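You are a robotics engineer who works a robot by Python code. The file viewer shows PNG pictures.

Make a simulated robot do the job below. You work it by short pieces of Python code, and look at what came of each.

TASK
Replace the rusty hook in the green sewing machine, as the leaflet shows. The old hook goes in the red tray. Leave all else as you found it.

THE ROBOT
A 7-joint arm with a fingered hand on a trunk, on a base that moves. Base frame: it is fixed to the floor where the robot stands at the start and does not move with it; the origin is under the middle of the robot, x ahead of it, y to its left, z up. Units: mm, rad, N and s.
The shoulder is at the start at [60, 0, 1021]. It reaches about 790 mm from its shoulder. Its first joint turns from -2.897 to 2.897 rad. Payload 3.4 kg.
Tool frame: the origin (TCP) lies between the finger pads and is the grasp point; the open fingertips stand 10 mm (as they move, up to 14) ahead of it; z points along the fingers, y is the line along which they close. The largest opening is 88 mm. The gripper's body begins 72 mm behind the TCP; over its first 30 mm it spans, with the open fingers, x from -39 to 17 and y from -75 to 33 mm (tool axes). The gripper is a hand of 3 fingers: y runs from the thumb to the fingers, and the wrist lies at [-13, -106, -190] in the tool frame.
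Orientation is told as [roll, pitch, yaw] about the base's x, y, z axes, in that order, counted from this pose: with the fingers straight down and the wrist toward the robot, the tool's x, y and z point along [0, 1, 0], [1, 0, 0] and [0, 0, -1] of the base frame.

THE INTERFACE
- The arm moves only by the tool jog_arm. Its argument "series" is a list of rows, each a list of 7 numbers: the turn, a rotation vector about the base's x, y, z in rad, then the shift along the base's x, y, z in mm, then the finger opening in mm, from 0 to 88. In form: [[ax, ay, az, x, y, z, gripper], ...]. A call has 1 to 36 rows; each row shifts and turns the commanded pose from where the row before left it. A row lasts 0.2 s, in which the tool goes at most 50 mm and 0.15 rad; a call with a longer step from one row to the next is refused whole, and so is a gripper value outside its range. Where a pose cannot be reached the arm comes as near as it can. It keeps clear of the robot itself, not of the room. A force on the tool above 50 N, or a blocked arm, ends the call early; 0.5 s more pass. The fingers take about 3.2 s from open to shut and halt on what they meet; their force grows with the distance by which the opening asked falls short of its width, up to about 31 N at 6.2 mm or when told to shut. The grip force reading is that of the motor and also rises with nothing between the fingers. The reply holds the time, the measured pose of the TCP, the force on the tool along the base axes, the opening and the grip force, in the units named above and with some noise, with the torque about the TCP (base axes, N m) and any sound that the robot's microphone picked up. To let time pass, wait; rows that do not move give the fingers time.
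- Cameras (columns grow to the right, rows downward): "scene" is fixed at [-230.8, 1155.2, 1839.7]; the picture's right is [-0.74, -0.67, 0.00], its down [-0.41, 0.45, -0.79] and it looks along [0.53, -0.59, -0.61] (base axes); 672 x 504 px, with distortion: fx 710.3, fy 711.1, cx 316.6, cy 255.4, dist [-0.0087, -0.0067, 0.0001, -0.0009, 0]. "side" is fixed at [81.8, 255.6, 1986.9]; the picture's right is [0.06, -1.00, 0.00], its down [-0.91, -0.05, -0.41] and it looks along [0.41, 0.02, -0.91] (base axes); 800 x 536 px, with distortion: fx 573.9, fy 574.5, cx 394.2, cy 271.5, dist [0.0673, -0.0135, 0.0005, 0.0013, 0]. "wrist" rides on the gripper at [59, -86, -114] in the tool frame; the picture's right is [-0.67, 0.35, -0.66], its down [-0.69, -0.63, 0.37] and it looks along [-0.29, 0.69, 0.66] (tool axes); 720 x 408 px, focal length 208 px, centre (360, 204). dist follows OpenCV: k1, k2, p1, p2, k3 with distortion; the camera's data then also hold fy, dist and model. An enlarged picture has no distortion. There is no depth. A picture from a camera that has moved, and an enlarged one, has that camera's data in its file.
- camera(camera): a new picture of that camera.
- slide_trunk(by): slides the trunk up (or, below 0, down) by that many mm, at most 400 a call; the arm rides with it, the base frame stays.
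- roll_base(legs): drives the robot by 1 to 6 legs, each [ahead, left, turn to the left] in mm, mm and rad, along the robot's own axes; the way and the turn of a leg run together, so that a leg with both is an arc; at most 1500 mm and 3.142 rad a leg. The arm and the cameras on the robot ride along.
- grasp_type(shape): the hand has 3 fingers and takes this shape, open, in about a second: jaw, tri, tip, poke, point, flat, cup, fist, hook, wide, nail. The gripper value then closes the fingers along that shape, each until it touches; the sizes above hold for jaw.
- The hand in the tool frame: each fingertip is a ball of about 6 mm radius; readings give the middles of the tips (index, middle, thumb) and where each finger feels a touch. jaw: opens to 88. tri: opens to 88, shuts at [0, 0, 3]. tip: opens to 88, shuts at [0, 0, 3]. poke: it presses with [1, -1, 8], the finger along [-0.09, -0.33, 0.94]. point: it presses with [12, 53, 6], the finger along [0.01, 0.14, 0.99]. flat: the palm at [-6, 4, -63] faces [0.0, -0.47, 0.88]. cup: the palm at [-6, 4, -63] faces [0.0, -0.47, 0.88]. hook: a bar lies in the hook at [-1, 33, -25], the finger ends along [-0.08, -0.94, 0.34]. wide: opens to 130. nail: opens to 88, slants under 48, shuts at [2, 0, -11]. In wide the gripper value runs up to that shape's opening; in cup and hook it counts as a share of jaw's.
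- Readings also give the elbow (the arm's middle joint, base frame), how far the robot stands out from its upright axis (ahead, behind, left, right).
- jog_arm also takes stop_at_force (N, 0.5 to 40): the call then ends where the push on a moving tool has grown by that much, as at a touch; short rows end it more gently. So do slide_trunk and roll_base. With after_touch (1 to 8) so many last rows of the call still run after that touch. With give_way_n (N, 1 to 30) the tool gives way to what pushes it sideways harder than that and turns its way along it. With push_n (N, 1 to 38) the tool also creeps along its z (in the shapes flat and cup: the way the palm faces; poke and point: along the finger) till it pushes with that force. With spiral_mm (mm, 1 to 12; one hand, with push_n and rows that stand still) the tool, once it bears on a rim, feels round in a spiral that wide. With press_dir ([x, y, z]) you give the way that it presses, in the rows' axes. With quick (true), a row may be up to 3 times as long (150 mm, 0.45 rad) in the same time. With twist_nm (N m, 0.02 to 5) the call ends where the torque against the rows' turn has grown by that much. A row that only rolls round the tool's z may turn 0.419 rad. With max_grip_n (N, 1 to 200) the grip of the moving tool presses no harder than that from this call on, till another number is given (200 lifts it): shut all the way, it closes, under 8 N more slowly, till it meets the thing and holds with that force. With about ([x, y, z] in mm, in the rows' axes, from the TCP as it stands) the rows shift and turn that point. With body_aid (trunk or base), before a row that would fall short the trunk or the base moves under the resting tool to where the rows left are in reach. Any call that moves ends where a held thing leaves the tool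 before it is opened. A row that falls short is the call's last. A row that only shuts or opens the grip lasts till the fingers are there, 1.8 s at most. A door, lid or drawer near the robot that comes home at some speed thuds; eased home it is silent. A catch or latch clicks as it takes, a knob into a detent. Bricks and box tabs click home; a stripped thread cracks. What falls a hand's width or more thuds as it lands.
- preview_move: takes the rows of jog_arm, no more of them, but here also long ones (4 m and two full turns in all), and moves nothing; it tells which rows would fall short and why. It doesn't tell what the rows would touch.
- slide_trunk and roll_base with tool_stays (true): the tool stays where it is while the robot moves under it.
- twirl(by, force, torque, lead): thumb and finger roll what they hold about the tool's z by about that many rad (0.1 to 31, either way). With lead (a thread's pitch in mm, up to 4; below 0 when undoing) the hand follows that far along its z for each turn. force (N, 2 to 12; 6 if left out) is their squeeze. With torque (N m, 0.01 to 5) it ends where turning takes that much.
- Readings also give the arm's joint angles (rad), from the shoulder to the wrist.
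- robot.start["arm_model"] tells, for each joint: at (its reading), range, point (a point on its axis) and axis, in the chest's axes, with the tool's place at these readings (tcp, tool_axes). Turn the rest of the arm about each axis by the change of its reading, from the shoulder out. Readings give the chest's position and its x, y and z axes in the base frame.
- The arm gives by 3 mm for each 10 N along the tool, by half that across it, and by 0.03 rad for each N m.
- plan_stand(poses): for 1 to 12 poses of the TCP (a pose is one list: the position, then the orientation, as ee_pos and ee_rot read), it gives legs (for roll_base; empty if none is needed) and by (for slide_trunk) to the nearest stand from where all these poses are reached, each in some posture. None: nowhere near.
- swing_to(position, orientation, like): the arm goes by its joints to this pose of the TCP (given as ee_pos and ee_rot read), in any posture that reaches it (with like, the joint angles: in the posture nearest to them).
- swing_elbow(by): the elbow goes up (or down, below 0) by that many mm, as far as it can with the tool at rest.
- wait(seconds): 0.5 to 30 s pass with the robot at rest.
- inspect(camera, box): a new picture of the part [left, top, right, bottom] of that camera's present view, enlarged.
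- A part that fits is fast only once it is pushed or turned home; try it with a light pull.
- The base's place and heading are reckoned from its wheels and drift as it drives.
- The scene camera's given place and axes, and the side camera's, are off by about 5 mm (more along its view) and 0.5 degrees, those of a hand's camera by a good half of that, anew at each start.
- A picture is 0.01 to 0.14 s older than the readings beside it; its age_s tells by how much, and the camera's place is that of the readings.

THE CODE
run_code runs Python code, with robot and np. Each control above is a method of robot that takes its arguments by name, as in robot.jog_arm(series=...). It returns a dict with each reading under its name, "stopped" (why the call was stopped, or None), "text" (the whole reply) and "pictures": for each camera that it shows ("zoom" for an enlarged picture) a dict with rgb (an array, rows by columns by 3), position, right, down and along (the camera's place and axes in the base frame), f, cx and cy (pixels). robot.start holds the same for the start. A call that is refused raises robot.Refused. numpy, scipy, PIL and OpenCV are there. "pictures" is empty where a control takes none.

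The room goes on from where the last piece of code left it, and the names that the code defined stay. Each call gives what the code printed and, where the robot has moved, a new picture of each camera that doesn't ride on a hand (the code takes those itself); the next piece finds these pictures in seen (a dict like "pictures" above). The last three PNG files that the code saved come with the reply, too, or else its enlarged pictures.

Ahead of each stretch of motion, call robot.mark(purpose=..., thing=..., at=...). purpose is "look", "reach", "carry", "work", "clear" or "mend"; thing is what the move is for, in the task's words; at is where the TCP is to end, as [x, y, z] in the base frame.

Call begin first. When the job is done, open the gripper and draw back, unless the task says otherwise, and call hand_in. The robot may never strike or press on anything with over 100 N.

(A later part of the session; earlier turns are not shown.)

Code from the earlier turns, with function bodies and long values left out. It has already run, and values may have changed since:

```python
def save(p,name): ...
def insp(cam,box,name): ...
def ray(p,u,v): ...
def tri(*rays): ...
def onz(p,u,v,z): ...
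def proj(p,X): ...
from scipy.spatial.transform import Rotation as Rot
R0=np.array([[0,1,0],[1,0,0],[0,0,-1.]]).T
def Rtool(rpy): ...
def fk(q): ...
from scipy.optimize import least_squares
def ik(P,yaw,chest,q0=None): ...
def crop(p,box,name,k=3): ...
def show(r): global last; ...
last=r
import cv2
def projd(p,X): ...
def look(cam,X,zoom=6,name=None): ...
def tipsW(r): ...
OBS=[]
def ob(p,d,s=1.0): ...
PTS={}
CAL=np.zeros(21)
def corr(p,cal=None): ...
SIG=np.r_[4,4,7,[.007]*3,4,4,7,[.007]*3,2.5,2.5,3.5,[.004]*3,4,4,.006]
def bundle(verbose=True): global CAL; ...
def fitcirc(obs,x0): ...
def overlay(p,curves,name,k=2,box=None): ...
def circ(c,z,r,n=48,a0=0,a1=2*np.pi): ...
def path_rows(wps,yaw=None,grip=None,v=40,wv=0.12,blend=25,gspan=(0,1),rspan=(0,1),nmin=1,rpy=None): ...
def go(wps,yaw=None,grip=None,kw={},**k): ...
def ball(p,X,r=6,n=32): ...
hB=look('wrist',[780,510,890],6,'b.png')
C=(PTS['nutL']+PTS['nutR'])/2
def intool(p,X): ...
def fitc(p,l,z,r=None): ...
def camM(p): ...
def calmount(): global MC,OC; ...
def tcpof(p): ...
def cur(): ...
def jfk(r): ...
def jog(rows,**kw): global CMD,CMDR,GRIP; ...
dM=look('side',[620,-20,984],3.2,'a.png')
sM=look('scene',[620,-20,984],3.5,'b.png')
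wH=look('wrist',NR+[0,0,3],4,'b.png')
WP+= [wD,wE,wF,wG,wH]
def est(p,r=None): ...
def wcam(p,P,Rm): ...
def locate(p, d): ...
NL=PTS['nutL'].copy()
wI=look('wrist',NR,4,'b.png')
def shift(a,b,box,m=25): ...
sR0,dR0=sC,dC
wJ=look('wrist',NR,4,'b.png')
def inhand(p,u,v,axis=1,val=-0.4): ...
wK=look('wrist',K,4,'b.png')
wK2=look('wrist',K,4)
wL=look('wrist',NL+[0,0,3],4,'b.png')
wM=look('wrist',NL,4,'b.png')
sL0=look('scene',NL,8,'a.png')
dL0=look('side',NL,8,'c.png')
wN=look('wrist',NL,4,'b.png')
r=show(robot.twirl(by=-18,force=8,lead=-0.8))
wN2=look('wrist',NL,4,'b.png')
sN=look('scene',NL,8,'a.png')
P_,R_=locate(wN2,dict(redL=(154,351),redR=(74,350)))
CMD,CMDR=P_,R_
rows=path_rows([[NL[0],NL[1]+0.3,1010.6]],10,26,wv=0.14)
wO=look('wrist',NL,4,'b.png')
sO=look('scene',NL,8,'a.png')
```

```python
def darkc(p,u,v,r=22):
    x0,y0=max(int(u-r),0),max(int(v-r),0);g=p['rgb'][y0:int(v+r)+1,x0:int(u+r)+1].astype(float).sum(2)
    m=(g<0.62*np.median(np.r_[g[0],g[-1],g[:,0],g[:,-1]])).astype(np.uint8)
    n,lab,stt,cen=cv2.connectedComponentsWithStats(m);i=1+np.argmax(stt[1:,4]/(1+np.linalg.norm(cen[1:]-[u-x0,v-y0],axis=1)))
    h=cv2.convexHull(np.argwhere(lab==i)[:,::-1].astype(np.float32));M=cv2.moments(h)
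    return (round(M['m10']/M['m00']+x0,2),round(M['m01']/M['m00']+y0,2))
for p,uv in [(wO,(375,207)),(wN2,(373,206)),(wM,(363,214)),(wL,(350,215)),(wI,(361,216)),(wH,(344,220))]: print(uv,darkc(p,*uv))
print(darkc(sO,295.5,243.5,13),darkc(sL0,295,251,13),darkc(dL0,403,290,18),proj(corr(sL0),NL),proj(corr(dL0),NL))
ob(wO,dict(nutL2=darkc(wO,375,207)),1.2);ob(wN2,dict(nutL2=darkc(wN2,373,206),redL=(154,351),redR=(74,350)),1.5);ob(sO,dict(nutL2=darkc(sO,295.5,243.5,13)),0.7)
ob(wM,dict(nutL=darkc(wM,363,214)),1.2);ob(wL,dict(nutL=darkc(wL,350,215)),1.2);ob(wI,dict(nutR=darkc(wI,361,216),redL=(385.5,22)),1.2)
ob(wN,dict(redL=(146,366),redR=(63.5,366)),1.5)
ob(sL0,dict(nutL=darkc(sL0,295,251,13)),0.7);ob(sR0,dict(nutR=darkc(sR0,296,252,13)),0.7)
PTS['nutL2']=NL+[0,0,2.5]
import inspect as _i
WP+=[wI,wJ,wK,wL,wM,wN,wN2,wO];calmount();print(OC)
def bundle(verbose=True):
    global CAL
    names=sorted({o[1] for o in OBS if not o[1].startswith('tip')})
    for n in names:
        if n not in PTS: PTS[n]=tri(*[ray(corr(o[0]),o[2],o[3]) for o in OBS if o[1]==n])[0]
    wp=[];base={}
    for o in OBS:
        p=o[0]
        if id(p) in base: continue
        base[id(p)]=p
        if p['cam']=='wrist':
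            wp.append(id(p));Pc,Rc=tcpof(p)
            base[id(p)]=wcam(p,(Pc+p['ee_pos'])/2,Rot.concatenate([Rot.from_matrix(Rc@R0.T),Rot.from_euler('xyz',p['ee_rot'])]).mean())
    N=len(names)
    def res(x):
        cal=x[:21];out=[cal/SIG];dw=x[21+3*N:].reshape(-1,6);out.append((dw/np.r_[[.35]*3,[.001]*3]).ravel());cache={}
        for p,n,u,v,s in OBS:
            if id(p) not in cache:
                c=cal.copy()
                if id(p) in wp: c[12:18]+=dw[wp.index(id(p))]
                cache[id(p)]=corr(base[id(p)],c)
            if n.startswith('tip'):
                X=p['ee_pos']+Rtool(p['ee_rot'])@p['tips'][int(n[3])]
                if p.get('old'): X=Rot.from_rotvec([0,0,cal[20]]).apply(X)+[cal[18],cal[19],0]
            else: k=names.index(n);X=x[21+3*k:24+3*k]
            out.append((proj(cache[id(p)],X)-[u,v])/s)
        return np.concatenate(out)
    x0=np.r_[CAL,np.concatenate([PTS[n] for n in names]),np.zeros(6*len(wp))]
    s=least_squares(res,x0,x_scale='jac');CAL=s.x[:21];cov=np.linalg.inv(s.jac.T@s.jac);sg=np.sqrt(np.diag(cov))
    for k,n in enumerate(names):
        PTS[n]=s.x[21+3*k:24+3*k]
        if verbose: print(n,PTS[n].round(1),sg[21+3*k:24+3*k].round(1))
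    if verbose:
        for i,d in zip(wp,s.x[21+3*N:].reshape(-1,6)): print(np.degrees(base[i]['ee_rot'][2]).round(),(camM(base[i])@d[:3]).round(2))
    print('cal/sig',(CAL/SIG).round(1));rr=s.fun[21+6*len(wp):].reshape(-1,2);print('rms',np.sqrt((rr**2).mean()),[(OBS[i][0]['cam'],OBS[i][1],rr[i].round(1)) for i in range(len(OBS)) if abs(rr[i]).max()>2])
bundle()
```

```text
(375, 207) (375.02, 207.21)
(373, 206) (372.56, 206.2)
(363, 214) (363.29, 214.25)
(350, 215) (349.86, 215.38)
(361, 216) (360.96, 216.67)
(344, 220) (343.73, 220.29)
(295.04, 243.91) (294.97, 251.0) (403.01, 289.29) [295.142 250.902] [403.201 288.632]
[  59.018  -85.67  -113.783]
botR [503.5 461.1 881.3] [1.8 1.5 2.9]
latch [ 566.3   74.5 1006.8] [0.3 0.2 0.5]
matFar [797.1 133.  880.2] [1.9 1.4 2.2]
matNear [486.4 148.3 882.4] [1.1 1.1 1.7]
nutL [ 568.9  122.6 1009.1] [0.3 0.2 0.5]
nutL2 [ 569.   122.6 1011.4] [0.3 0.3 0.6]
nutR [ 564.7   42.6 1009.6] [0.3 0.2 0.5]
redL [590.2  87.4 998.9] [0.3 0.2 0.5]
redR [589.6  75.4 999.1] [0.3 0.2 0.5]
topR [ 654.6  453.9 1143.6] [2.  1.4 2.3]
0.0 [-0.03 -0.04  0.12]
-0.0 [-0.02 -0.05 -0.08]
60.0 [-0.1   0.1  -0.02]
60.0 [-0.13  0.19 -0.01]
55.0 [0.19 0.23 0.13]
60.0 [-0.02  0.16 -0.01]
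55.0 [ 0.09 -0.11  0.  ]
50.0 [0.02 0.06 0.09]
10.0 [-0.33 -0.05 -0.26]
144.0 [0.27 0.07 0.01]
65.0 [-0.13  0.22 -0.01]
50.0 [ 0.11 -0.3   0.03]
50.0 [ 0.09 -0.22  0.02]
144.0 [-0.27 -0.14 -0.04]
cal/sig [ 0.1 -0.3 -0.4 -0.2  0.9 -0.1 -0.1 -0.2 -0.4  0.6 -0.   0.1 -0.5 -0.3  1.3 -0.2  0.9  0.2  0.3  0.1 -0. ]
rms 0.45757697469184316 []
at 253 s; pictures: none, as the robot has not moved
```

```python
NL=PTS['nutL'].copy();NR=PTS['nutR'].copy();C=(NL+NR)/2
P_,R_=locate(wO,dict(nutL2=darkc(wO,375,207)));print(P_,R_.as_euler('xyz'))
CMD=(P_+CMD)/2+[0,0,0.3]
d=np.array([NL[0],NL[1],1010.4])-CMD;print(d)
jog([[0,0,0,*d,26],[0,0,0,0,0,0,5],[0,0,0,0,0,0,5]],max_grip_n=8)
go([[NL[0],NL[1],1010.9]],120,5,wv=0.14)
jog([[0,0,0,0,0,d,5] for d in (0.6,0.6,0.8,1,1.5,2.5)],stop_at_force=3.5)
wP=look('wrist',NL,4,'b.png');sP=look('scene',NL,8,'a.png');print(est(wP)[0])
```

```text
est [ 568.447  123.198 1011.685] corr [-0.399 -0.174 -0.266] res 0.6
[ 568.048  123.024 1011.418] [ 0.001 -0.004  0.18 ]
[ 0.371 -0.323 -0.909]
clock: 254.8
ee_pos: [567.9, 123.7, 1009.6]
ee_rot: [0.001, -0.005, 0.179]
force: [1.8, -0.4, 0.9]
mean force: [2.08, -0.03, 0.48]
torque: [-0.02, -0.01, 0.0]
finger_gap: 9.8
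gripper_force: 8.3
shape: tip
fingertips: [[0.4, 12.2, 4.0], [-7.4, -3.0, -45.4], [-0.3, -13.5, 2.5]]
touch: [[0.5, 8.7, 2.9], -, [-0.1, -9.1, 3.0]]
joint angles: [0.318, -0.435, -0.031, 2.347, 0.468, 0.703, -0.805]
joints allow a turn about the tool's z of: [0.349, -2.618]
CMD [ 568.88  122.61 1010.4 ] [-0.0, 0.0, 0.1745] fk-cmd [0.8  1.39 1.09] [-0.0007, -0.0053, 0.1827] stopped None
clock: 259.2
ee_pos: [568.2, 122.7, 1011.2]
ee_rot: [-0.002, -0.003, 2.101]
force: [-0.2, 0.9, -0.4]
torque: [0.02, 0.02, 0.0]
finger_gap: 9.8
gripper_force: 8.2
shape: tip
fingertips: [[0.4, 12.2, 4.0], [-6.2, -2.2, -48.7], [-0.3, -13.5, 2.5]]
touch: [[0.3, 7.6, 4.3], -, [-0.1, -9.0, 3.1]]
joint angles: [0.093, 0.25, -0.288, 1.649, 0.459, 1.777, -2.513]
joints allow a turn about the tool's z of: [2.443, -0.698]
CMD [ 568.88  122.61 1010.9 ] [0.0, 0.0, 2.0944] fk-cmd [0.68 0.7  0.84] [-0.0025, -0.0011, 2.1006] stopped None
clock: 260.8
ee_pos: [569.0, 122.7, 1017.1]
ee_rot: [0.0, -0.001, 2.101]
force: [0.4, 0.5, 1.5]
torque: [0.01, 0.01, 0.01]
finger_gap: 9.8
gripper_force: 7.9
shape: tip
fingertips: [[0.4, 12.2, 4.0], [-6.2, -2.2, -48.7], [-0.3, -13.5, 2.5]]
touch: [[-0.4, 8.0, 4.3], -, [0.0, -8.1, 3.5]]
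joint angles: [0.093, 0.244, -0.288, 1.635, 0.459, 1.792, -2.501]
joints allow a turn about the tool's z of: [2.443, -0.698]
CMD [ 568.88  122.61 1017.9 ] [0.0, 0.0, 2.0944] fk-cmd [1.08 0.34 0.14] [-0.0017, 0.001, 2.0974] stopped None
[ 568.908  123.129 1017.108]
at 261 s; pictures: scene, side, b.png, a.png
```

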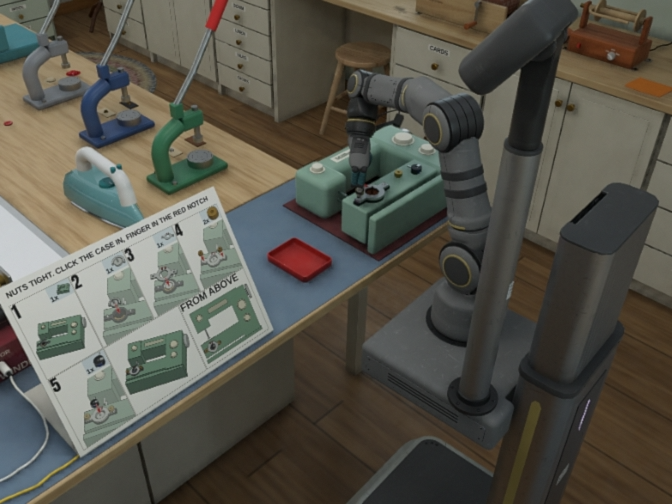

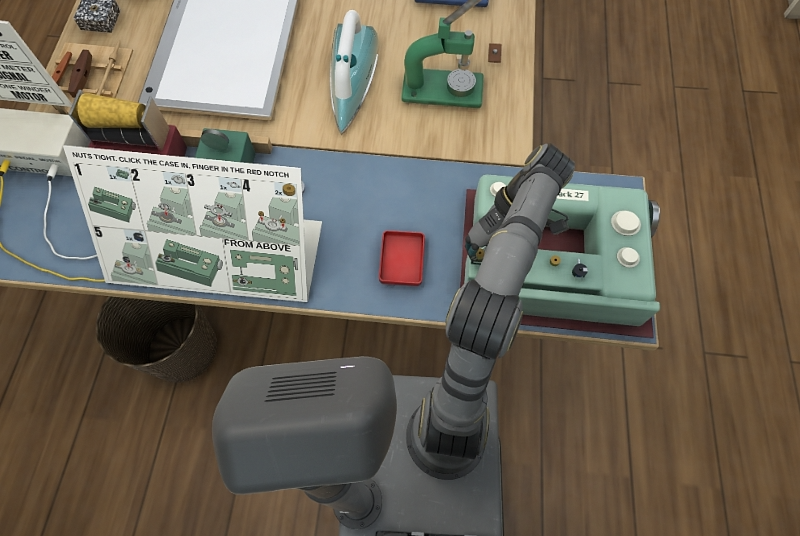

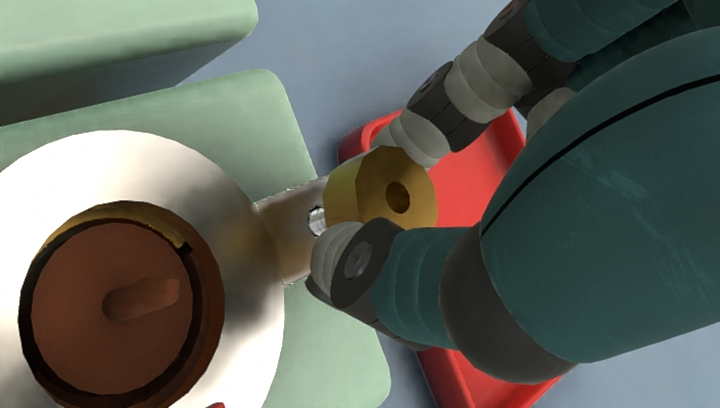

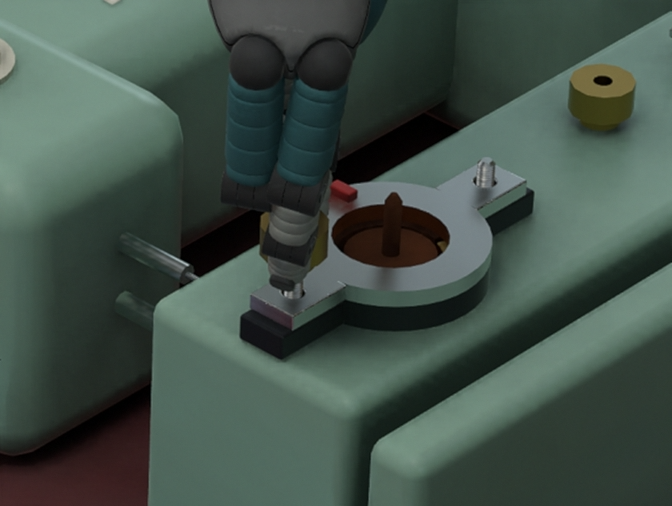

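```python
print(inhand(wP,*darkc(wP,398,197)))
robot.mark(purpose='carry',thing='left nut',at=[549,-2,995.5])
rows=path_rows([[NL[0],NL[1],1036],[549,-2,1034],[549,-2,1000]],50,5,v=30,blend=12,rspan=(0.06,0.88),wv=0.135)
rows+=[[0,0,0,0,0,-d,5] for d in (2.5,1.4,0.7,0,0,0)]
jog(rows)
K=np.array([549,-2,995.])
wQ=look('wrist',K,4,'b.png');sQ=look('scene',K+[0,30,0],7,'a.png');dQ=look('side',C+[0,-30,-10],6,'c.png');print(est(wQ)[0])
```

```text
[ 1.242 -0.4   -1.673]
clock: 265.0
ee_pos: [549.1, -3.3, 995.6]
ee_rot: [-0.005, -0.003, 0.87]
force: [0.2, -0.4, 0.1]
mean force: [-0.04, -0.13, 0.14]
torque: [-0.03, 0.03, 0.04]
finger_gap: 9.8
gripper_force: 7.9
shape: tip
fingertips: [[0.4, 12.2, 4.0], [-6.2, -2.2, -48.7], [-0.3, -13.5, 2.5]]
touch: [[0.1, 8.0, 4.3], -, [-0.2, -9.9, 2.6]]
joint angles: [0.332, 0.084, -0.534, 1.913, 0.705, 1.342, -1.963]
joints allow a turn about the tool's z of: [4.014, -1.571]
CMD [549.   -2.  995.4] [0.0, 0.0, 0.8727] fk-cmd [ 0.3  -0.67  0.24] [-0.0033, -0.0034, 0.8692] stopped None
[548.755  -3.461 995.224]
at 265 s; pictures: scene, side, b.png, a.png, c.png
```

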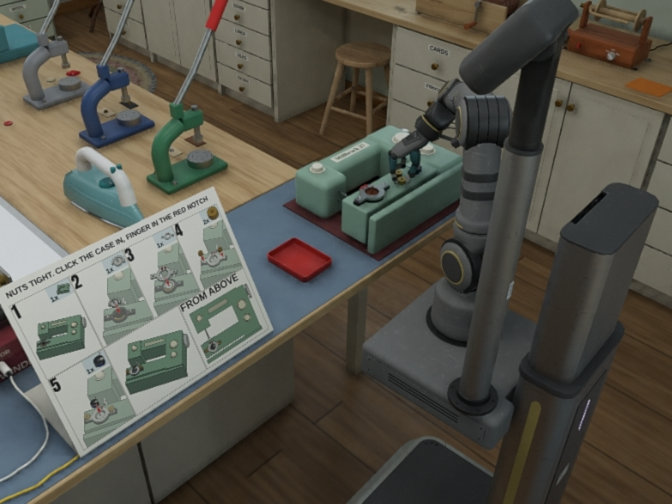

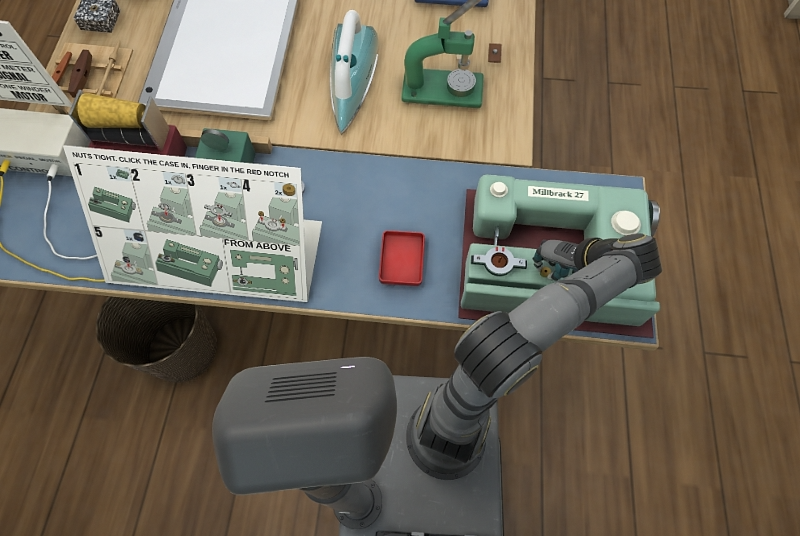

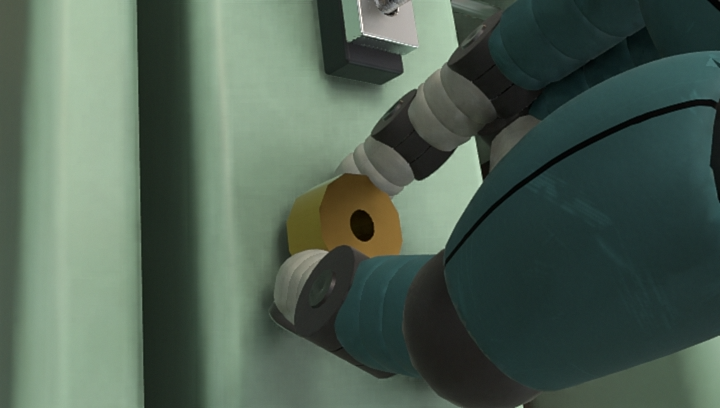

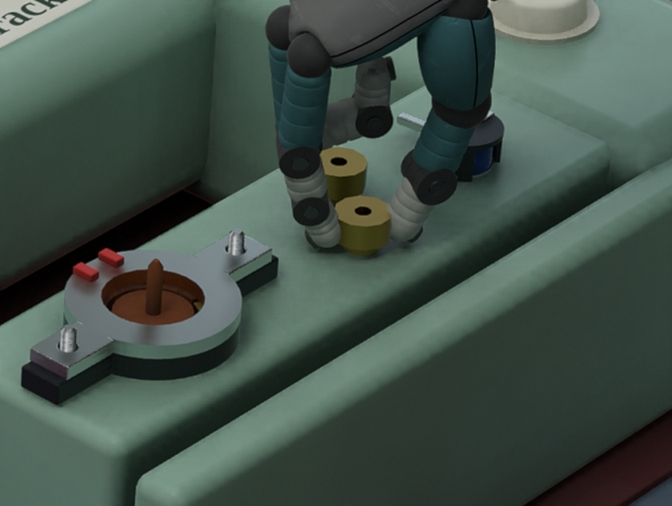

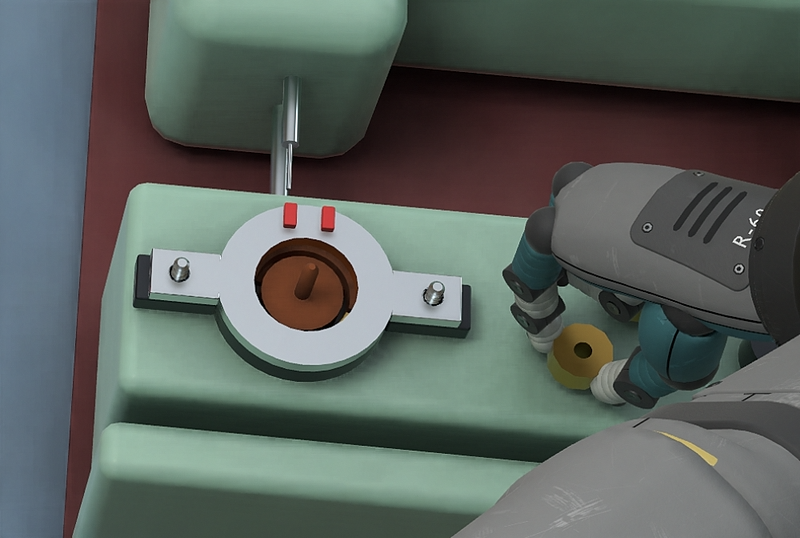

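```python
print('nutL',tri(ray(corr(sQ),363,210.5),ray(corr(dQ),583,350)))
print('nutR',tri(ray(corr(sQ),339.5,161),ray(corr(wK2),*darkc(wK2,371,228))))
print('studL',tri(ray(corr(sQ),69.5,326),ray(corr(dQ),183,261)),'studR',tri(ray(corr(sQ),237.5,232),ray(corr(dQ),438.5,285.5)))
print('label',tri(ray(corr(dM),332,103),ray(corr(sM),140,213)),tri(ray(corr(dM),332,138),ray(corr(sM),157,226)))
print('knob',tri(ray(corr(dM),241,108),ray(corr(sM),95,238)))
dM2=look('side',[700,30,980],4,'a.png');sM2=look('scene',[700,30,980],4,'b.png')
for u,v in [(338,155),(381,222),(378,229),(359,183),(383,159),(334,147)]: print((u,v),onz(corr(hB),u,v,887))
crop(hB,(290,130,410,250),'c.png',6)
```

```text
nutL (array([548.512,  -4.072, 996.639]), [0.0796783382898504, 0.07967833828964287])
nutR (array([572.833, -23.67 , 996.868]), [0.03667462469185433, 0.036674624691963004])
studL (array([ 569.028,  122.124, 1003.299]), [0.1292968893827197, 0.1292968893824956]) studR (array([ 565.337,   41.665, 1002.444]), [0.20145671673224627, 0.20145671673206025])
label (array([745.399,  18.708, 983.01 ]), [0.056558882842265505, 0.05655888284249001]) (array([725.176,  19.68 , 979.063]), [3.3858296432876682, 3.3858296432881207])
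knob (array([731.677,  79.502, 994.43 ]), [0.8008610817012872, 0.800861081701442])
(338, 155) [770.48 532.86 887.  ]
(381, 222) [796.145 508.186 887.   ]
(378, 229) [793.469 501.677 887.   ]
(359, 183) [783.289 524.245 887.   ]
(383, 159) [802.689 556.041 887.   ]
(334, 147) [768.215 536.415 887.   ]
at 265 s; pictures: a.png, b.png, c.png
```

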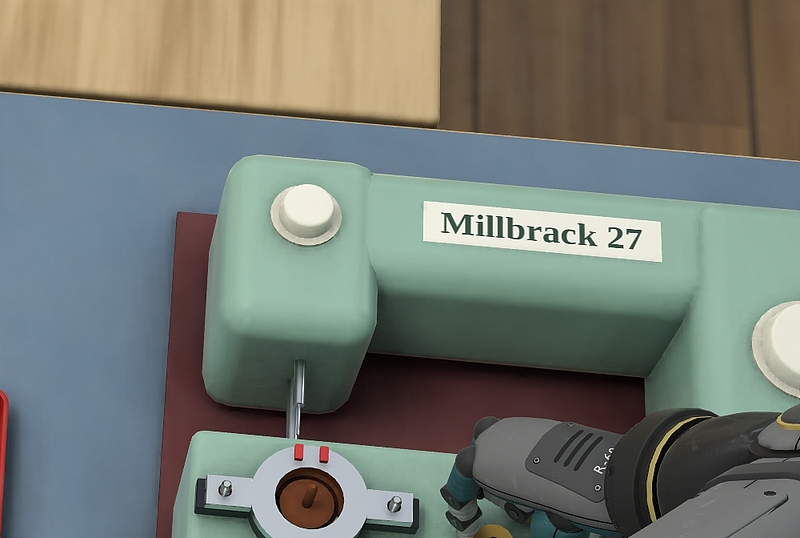

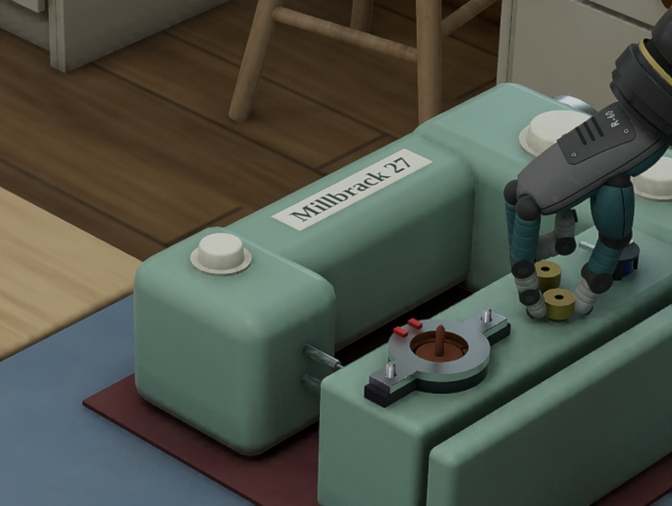

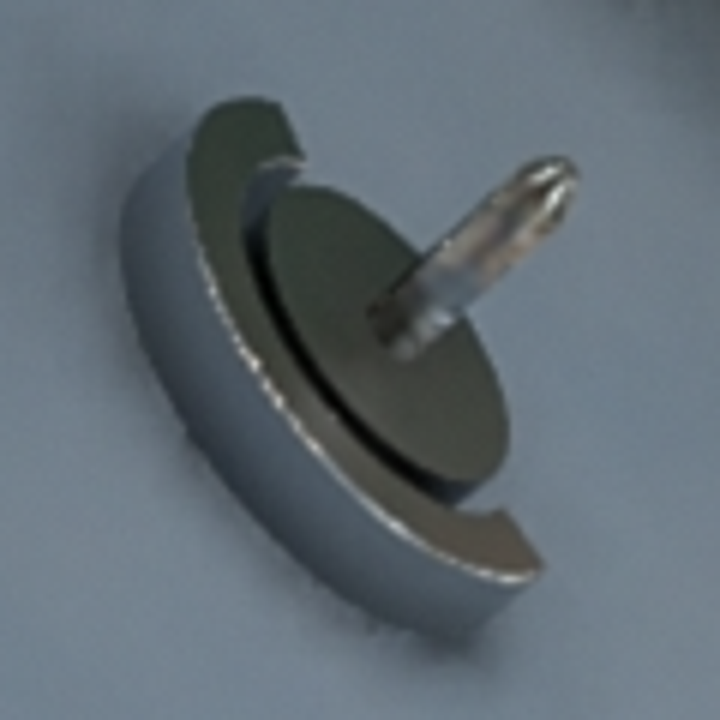

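```python
robot.mark(purpose='clear',thing='left nut',at=[549,-2,1025])
jog([[0,0,0,0,0,0,28],[0,0,0,0,0,0,28]])
wQ2=look('wrist',K,4)
robot.mark(purpose='reach',thing='ring over the hook',at=[C[0],C[1],998])
go([[549,-2,1034],[C[0],C[1]+0.3,1034],[C[0],C[1]+0.3,1014]],35,66,v=25,blend=15,gspan=(0.2,0.85))
wR=look('wrist',C+[0,0,-8],2.7,'b.png');sR=look('scene',C+[0,-30,-8],5.5,'a.png');dR=look('side',C,6,'c.png');print(est(wR)[0])
PTS['studL']=np.array([NL[0],NL[1],1002.8]);PTS['studR']=np.array([NR[0],NR[1],1002.8])
print({n:proj(corr(wR),PTS[n]) for n in ('studL','redL','redR','studR')})
```

```text
clock: 266.7
ee_pos: [549.1, -3.3, 995.6]
ee_rot: [-0.005, -0.003, 0.87]
force: [-0.5, -0.2, 0.1]
mean force: [0.03, 0.09, 0.41]
torque: [-0.01, -0.02, 0.02]
finger_gap: 27.7
gripper_force: 0.1
shape: tip
fingertips: [[-0.2, 20.4, 3.0], [-7.2, -2.5, -39.2], [0.4, -20.7, 2.6]]
joint angles: [0.332, 0.084, -0.534, 1.913, 0.705, 1.342, -1.963]
joints allow a turn about the tool's z of: [4.014, -1.571]
CMD [549.   -2.  995.4] [0.0, 0.0, 0.8727] fk-cmd [ 0.3  -0.77  0.24] [-0.0033, -0.0034, 0.8692] stopped None
clock: 269.5
ee_pos: [564.1, 82.8, 1013.8]
ee_rot: [-0.002, 0.0, 0.613]
force: [0.2, -0.6, -0.6]
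torque: [0.03, 0.01, -0.01]
finger_gap: 67.8
gripper_force: 0.0
shape: tip
fingertips: [[-0.5, 38.4, 4.0], [-7.7, -3.2, -38.1], [0.3, -39.3, 3.0]]
joint angles: [0.216, -0.232, -0.34, 2.155, 0.607, 1.012, -1.445]
joints allow a turn about the tool's z of: [4.189, -2.094]
CMD [ 566.78   82.92 1014.  ] [0.0, 0.0, 0.6109] fk-cmd [-0.51  0.79 -0.11] [-0.0054, 0.0029, 0.6133] stopped None
[ 564.888   82.892 1012.984]
{'studL': array([322.01 ,  73.197]), 'redL': array([405.211, 176.909]), 'redR': array([418.179, 214.99 ]), 'studR': array([411.209, 362.601])}
at 269 s; pictures: scene, side, b.png, a.png, c.png
```

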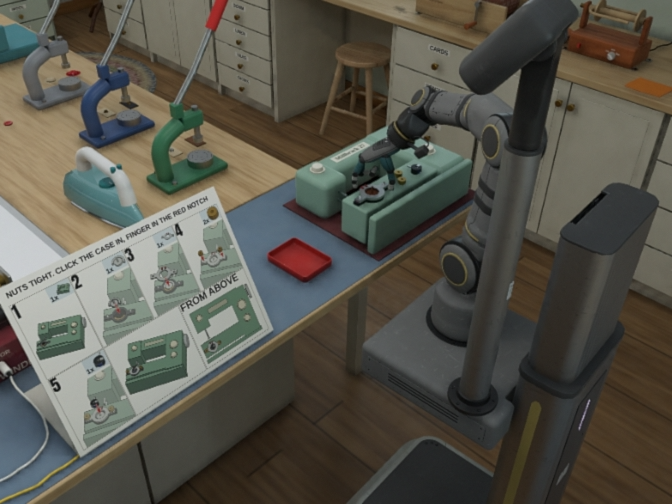

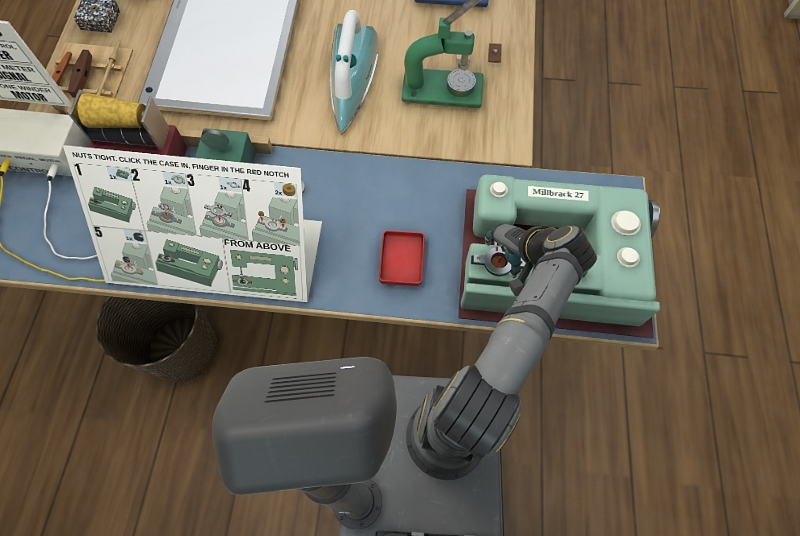

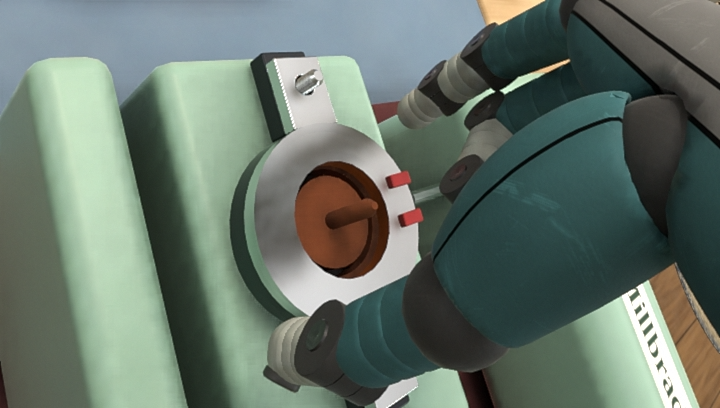

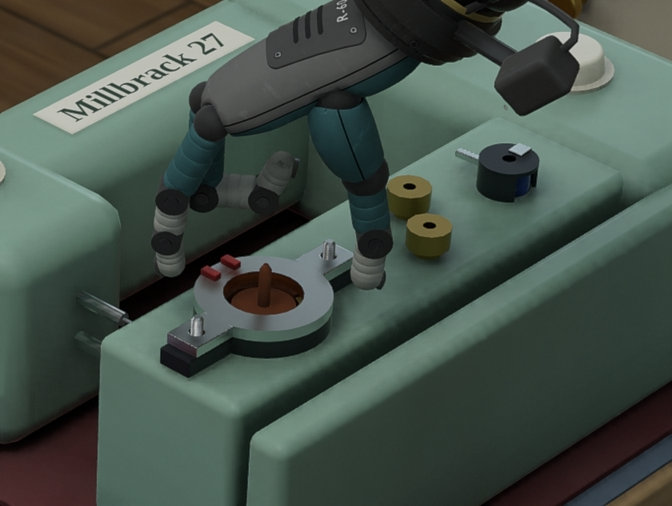

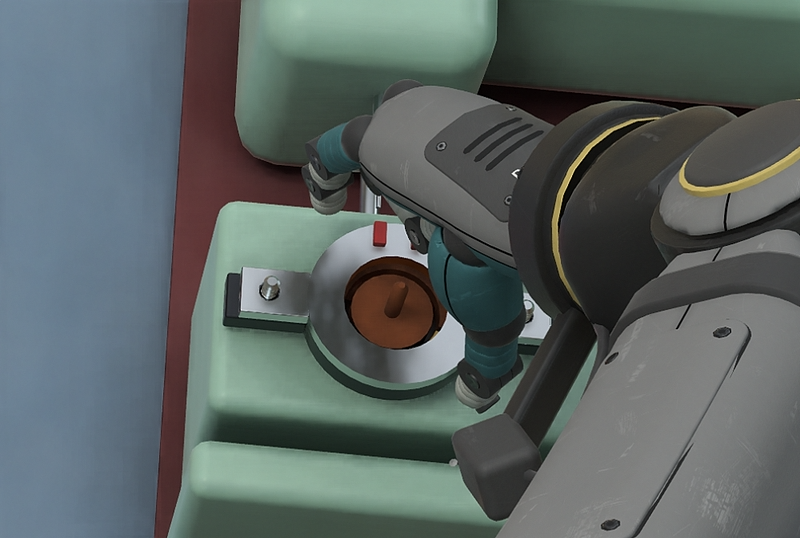

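```python
P_,R_=locate(wR,dict(studL=(319,74),redL=(400.5,178),redR=(413,216)));print(P_)
CMD=0.7*P_+0.3*CMD
go([[C[0]+0.1,C[1]+0.1,998.9]],35,66,v=8)
wS=look('wrist',C+[0,0,-12],2.7);print(est(wS)[0])
jog([[0,0,0,0,0,0,42]]*3,max_grip_n=10)
wS2=look('wrist',C+[0,0,-12],2.7,'b.png');sS=look('scene',C+[0,0,-8],8,'a.png');dS=look('side',C,8,'c.png');print(est(wS2)[0])
```

```text
est [ 564.888   82.892 1012.984] corr [ 0.073 -0.135  0.084] res 0.8
[ 564.961   82.757 1013.068]
clock: 270.6
ee_pos: [568.6, 83.4, 999.1]
ee_rot: [-0.004, 0.001, 0.615]
force: [0.4, -0.5, -0.7]
torque: [-0.01, -0.01, -0.04]
finger_gap: 67.8
gripper_force: 0.1
shape: tip
fingertips: [[-0.5, 38.4, 4.0], [-7.7, -3.2, -38.1], [0.3, -39.3, 3.0]]
joint angles: [0.211, -0.206, -0.349, 2.178, 0.634, 0.977, -1.485]
joints allow a turn about the tool's z of: [4.189, -2.094]
CMD [566.88  82.72 998.9 ] [0.0, 0.0, 0.6109] fk-cmd [1.91 0.31 1.2 ] [-0.0051, 0.0022, 0.6121] stopped None
[567.855  82.78  999.052]
clock: 272.0
ee_pos: [568.7, 83.5, 999.0]
ee_rot: [-0.004, 0.001, 0.615]
force: [0.4, 0.6, 0.6]
mean force: [0.24, 0.28, 0.08]
torque: [0.01, 0.02, 0.01]
finger_gap: 50.2
gripper_force: 9.5
shape: tip
fingertips: [[0.0, 28.8, 2.7], [-7.8, -3.1, -44.8], [1.0, -32.4, 2.7]]
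touch: [[-0.1, 25.8, 3.9], -, [0.0, -29.2, 2.5]]
joint angles: [0.211, -0.206, -0.349, 2.18, 0.634, 0.977, -1.485]
joints allow a turn about the tool's z of: [4.189, -2.094]
CMD [566.88  82.72 998.9 ] [0.0, 0.0, 0.6109] fk-cmd [1.54 0.65 0.54] [-0.0033, 0.0031, 0.6122] stopped None
[567.795  82.956 998.794]
at 272 s; pictures: scene, side, b.png, a.png, c.png
```

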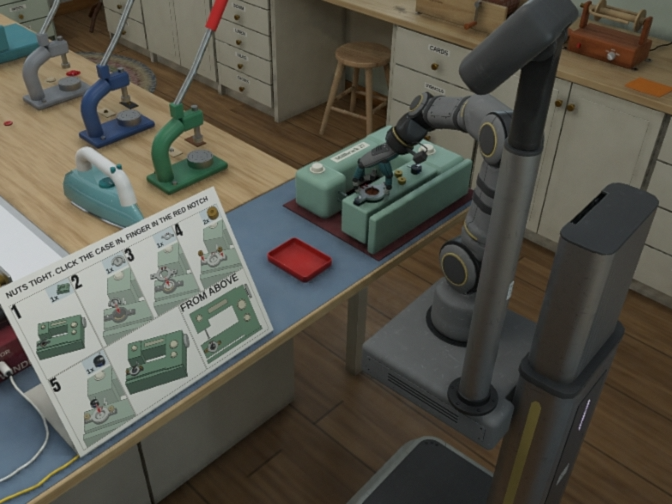

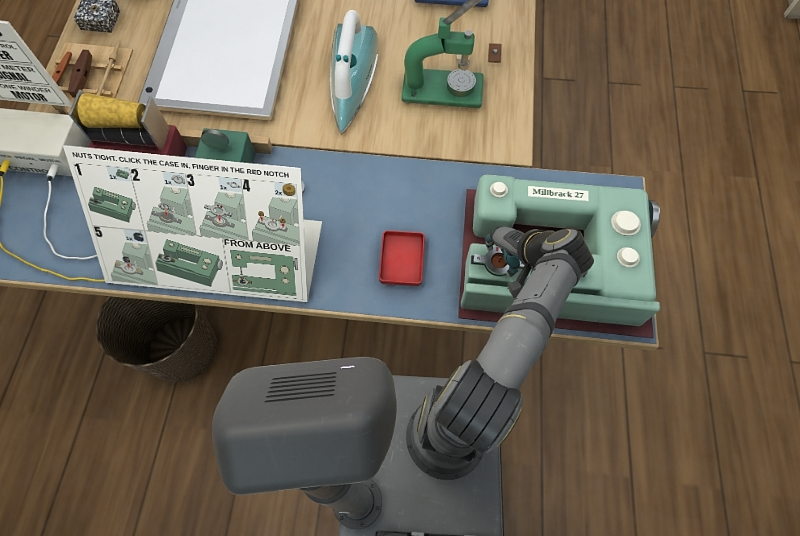

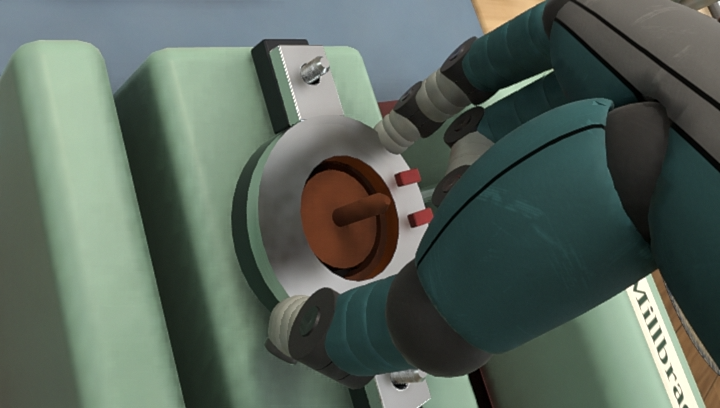

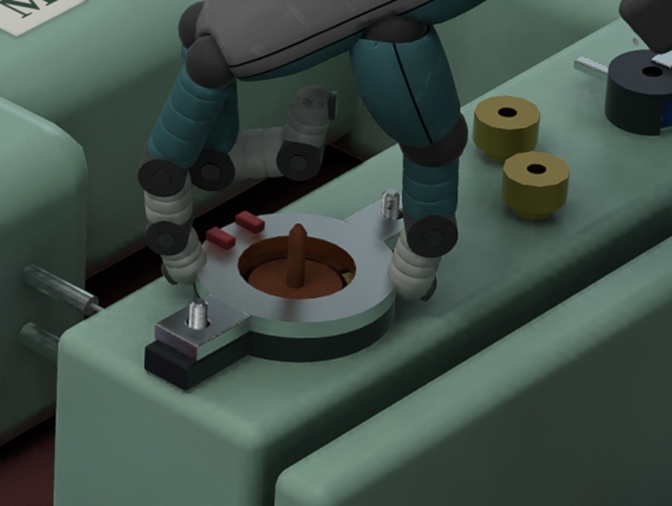

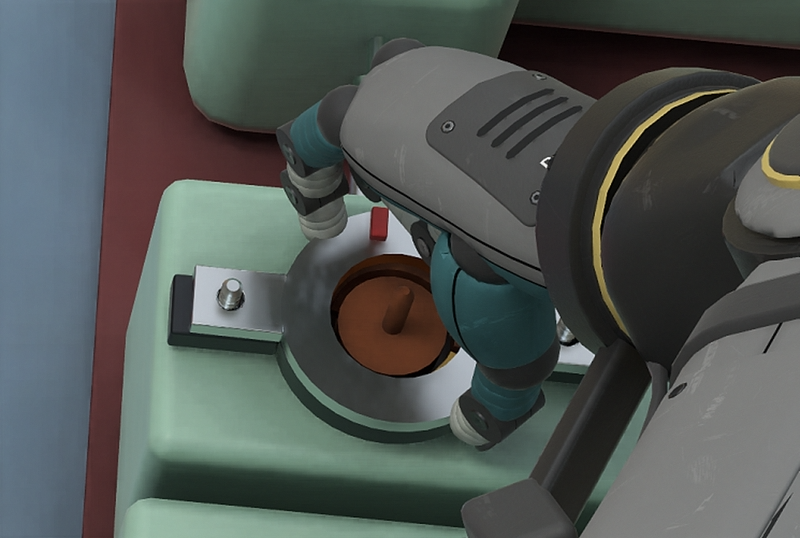

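```python
RING_GRASP=(est(wS2),jfk(last))
robot.mark(purpose='carry',thing='ring over the hook',at=[732,-25,991])
jog([[0,0,0,0,0,d,42] for d in (1,2,3,4,6,8,7,4)])
wT=look('wrist',CMD+[0,0,-2],2.7,'b.png');sT=look('scene',C+[0,0,5],7,'a.png');dT=look('side',C,8,'c.png');print(est(wT)[0])
```

```text
clock: 274.2
ee_pos: [568.3, 81.8, 1034.7]
ee_rot: [-0.006, 0.002, 0.612]
force: [0.4, -0.8, -1.7]
torque: [-0.03, -0.01, 0.0]
finger_gap: 49.9
gripper_force: 9.9
shape: tip
fingertips: [[0.0, 28.8, 2.7], [-8.3, -1.9, -48.7], [0.8, -33.0, 2.9]]
touch: [[0.2, 26.1, 3.0], -, [1.2, -28.7, 3.2]]
joint angles: [0.216, -0.243, -0.332, 2.094, 0.581, 1.066, -1.389]
joints allow a turn about the tool's z of: [3.665, -2.094]
CMD [ 566.88   82.72 1033.9 ] [0.0, 0.0, 0.6109] fk-cmd [1.54 0.32 1.67] [-0.0046, 0.0023, 0.6119] stopped None
[ 567.941   82.246 1034.786]
at 274 s; pictures: scene, side, b.png, a.png, c.png
```

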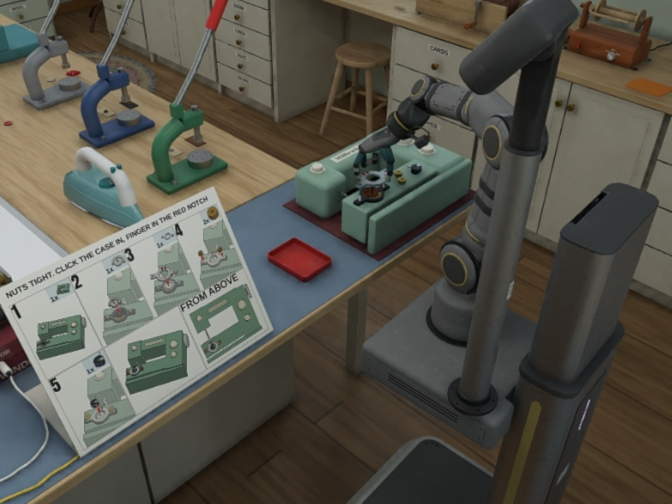

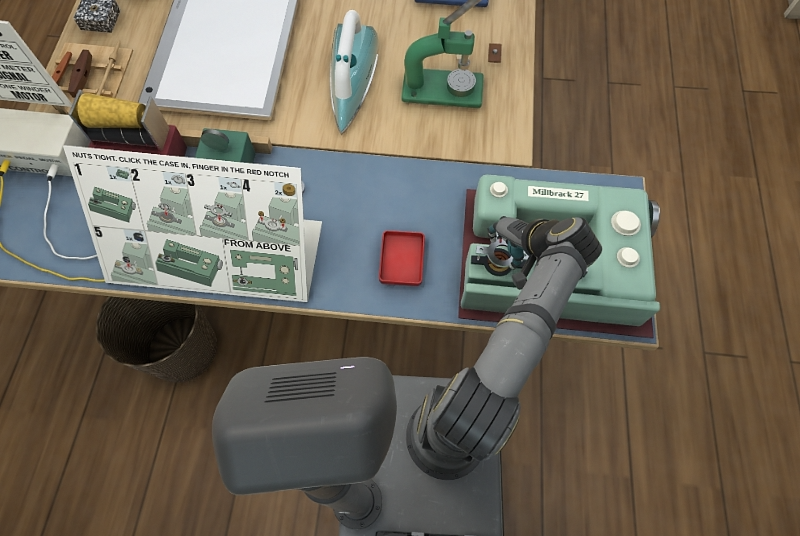

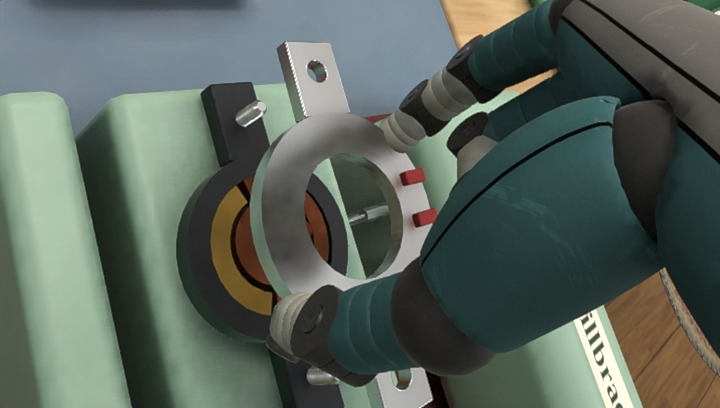

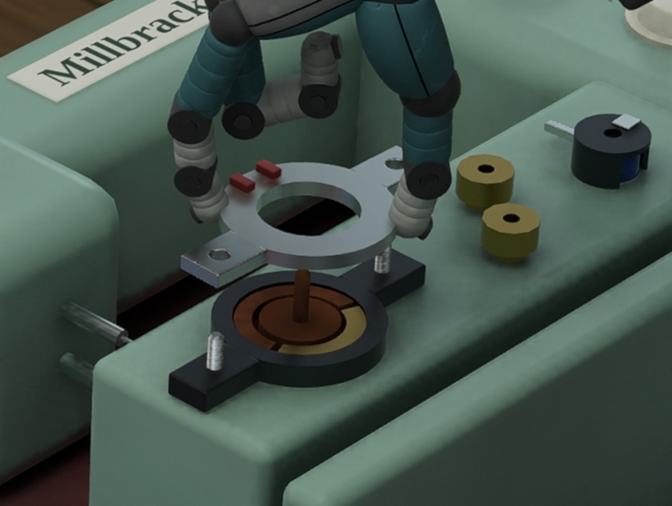

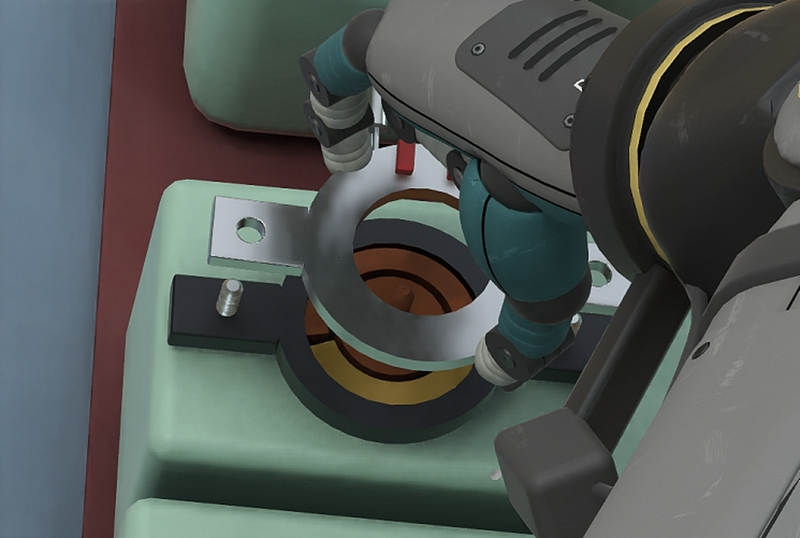

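```python
Lc=np.array([tri(ray(corr(dM2),*a),ray(corr(sM2),*b))[0] for a,b in [((424,201),(272,217)),((423,241),(299,231)),((662,222),(407,149)),((662,262),(433,161))]]);print(Lc)
RP=Lc.mean(0);print(RP)
CMD=np.array([567.8,82.5,1034.6])
rows=path_rows([[RP[0]+1.4,RP[1]+8,1035],[RP[0]+1.4,RP[1]+8,RP[2]+12]],3,42,v=30,blend=20,rspan=(0,0.85))
print(robot.preview_move(series=rows)['text'])
jog(rows)
jog([[0,0,0,0,0,-d,42] for d in (1.5,1.2,0.9,0.7,0.6,0,0,0)],stop_at_force=3)
wU=look('wrist',CMD+[0,0,-2],2.7,'b.png');sU=look('scene',CMD,8,'a.png');dU=look('side',C+[0,0,-15],10,'c.png');print(est(wU)[0])
```

```text
[[ 746.471   17.762  981.108]
 [ 723.037   19.294  980.942]
 [ 740.022 -103.173  981.444]
 [ 716.48  -100.816  982.189]]
[731.502 -41.733 981.421]
every row is in reach
fingertips at the last pose, as now bent (base frame): [[761.0, -32.0, 990.0], [731.0, -42.0, 1042.0], [699.0, -35.0, 990.0]]
clock: 276.9
ee_pos: [732.8, -33.5, 992.5]
ee_rot: [-0.003, 0.003, 0.057]
force: [0.1, -0.2, -0.9]
torque: [0.02, 0.0, -0.03]
finger_gap: 49.9
gripper_force: 10.4
shape: tip
fingertips: [[0.0, 28.8, 2.7], [-8.3, -1.9, -48.7], [0.2, -33.0, 2.7]]
touch: [[0.0, 26.3, 2.7], -, [1.2, -29.9, 3.1]]
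joint angles: [0.262, 0.401, -0.353, 1.515, 0.695, 0.805, -0.984]
joints allow a turn about the tool's z of: [2.269, -1.047]
CMD [732.9  -33.73 993.42] [0.0, 0.0, 0.0524] fk-cmd [ 0.77  1.18 -0.23] [-0.0017, 0.0035, 0.0578] stopped None
clock: 278.1
ee_pos: [733.1, -33.2, 991.1]
ee_rot: [-0.001, 0.001, 0.057]
force: [0.4, 0.2, 0.9]
torque: [-0.01, -0.06, 0.0]
finger_gap: 49.7
gripper_force: 9.9
shape: tip
fingertips: [[0.0, 28.8, 2.7], [-8.3, -1.9, -48.7], [0.2, -33.0, 2.7]]
touch: [[0.2, 26.1, 3.5], -, [-0.5, -29.7, 2.3]]
joint angles: [0.264, 0.4, -0.351, 1.52, 0.698, 0.799, -0.988]
joints allow a turn about the tool's z of: [2.269, -1.047]
stopped in row 4: the force on the tool changed by as much as was asked; the commanded pose now lies on the row's line, as far along as the tool got
CMD [732.9  -33.73 988.52] [0.0, 0.0, 0.0524] fk-cmd [0.63 0.76 3.61] [-0.0026, 0.0012, 0.0563] stopped stopped in row 4: the force on the tool changed by as much as was asked; the commanded pose now lies on the row's line, as far along as the tool got
[732.962 -33.591 991.477]
at 278 s; pictures: scene, side, b.png, a.png, c.png
```

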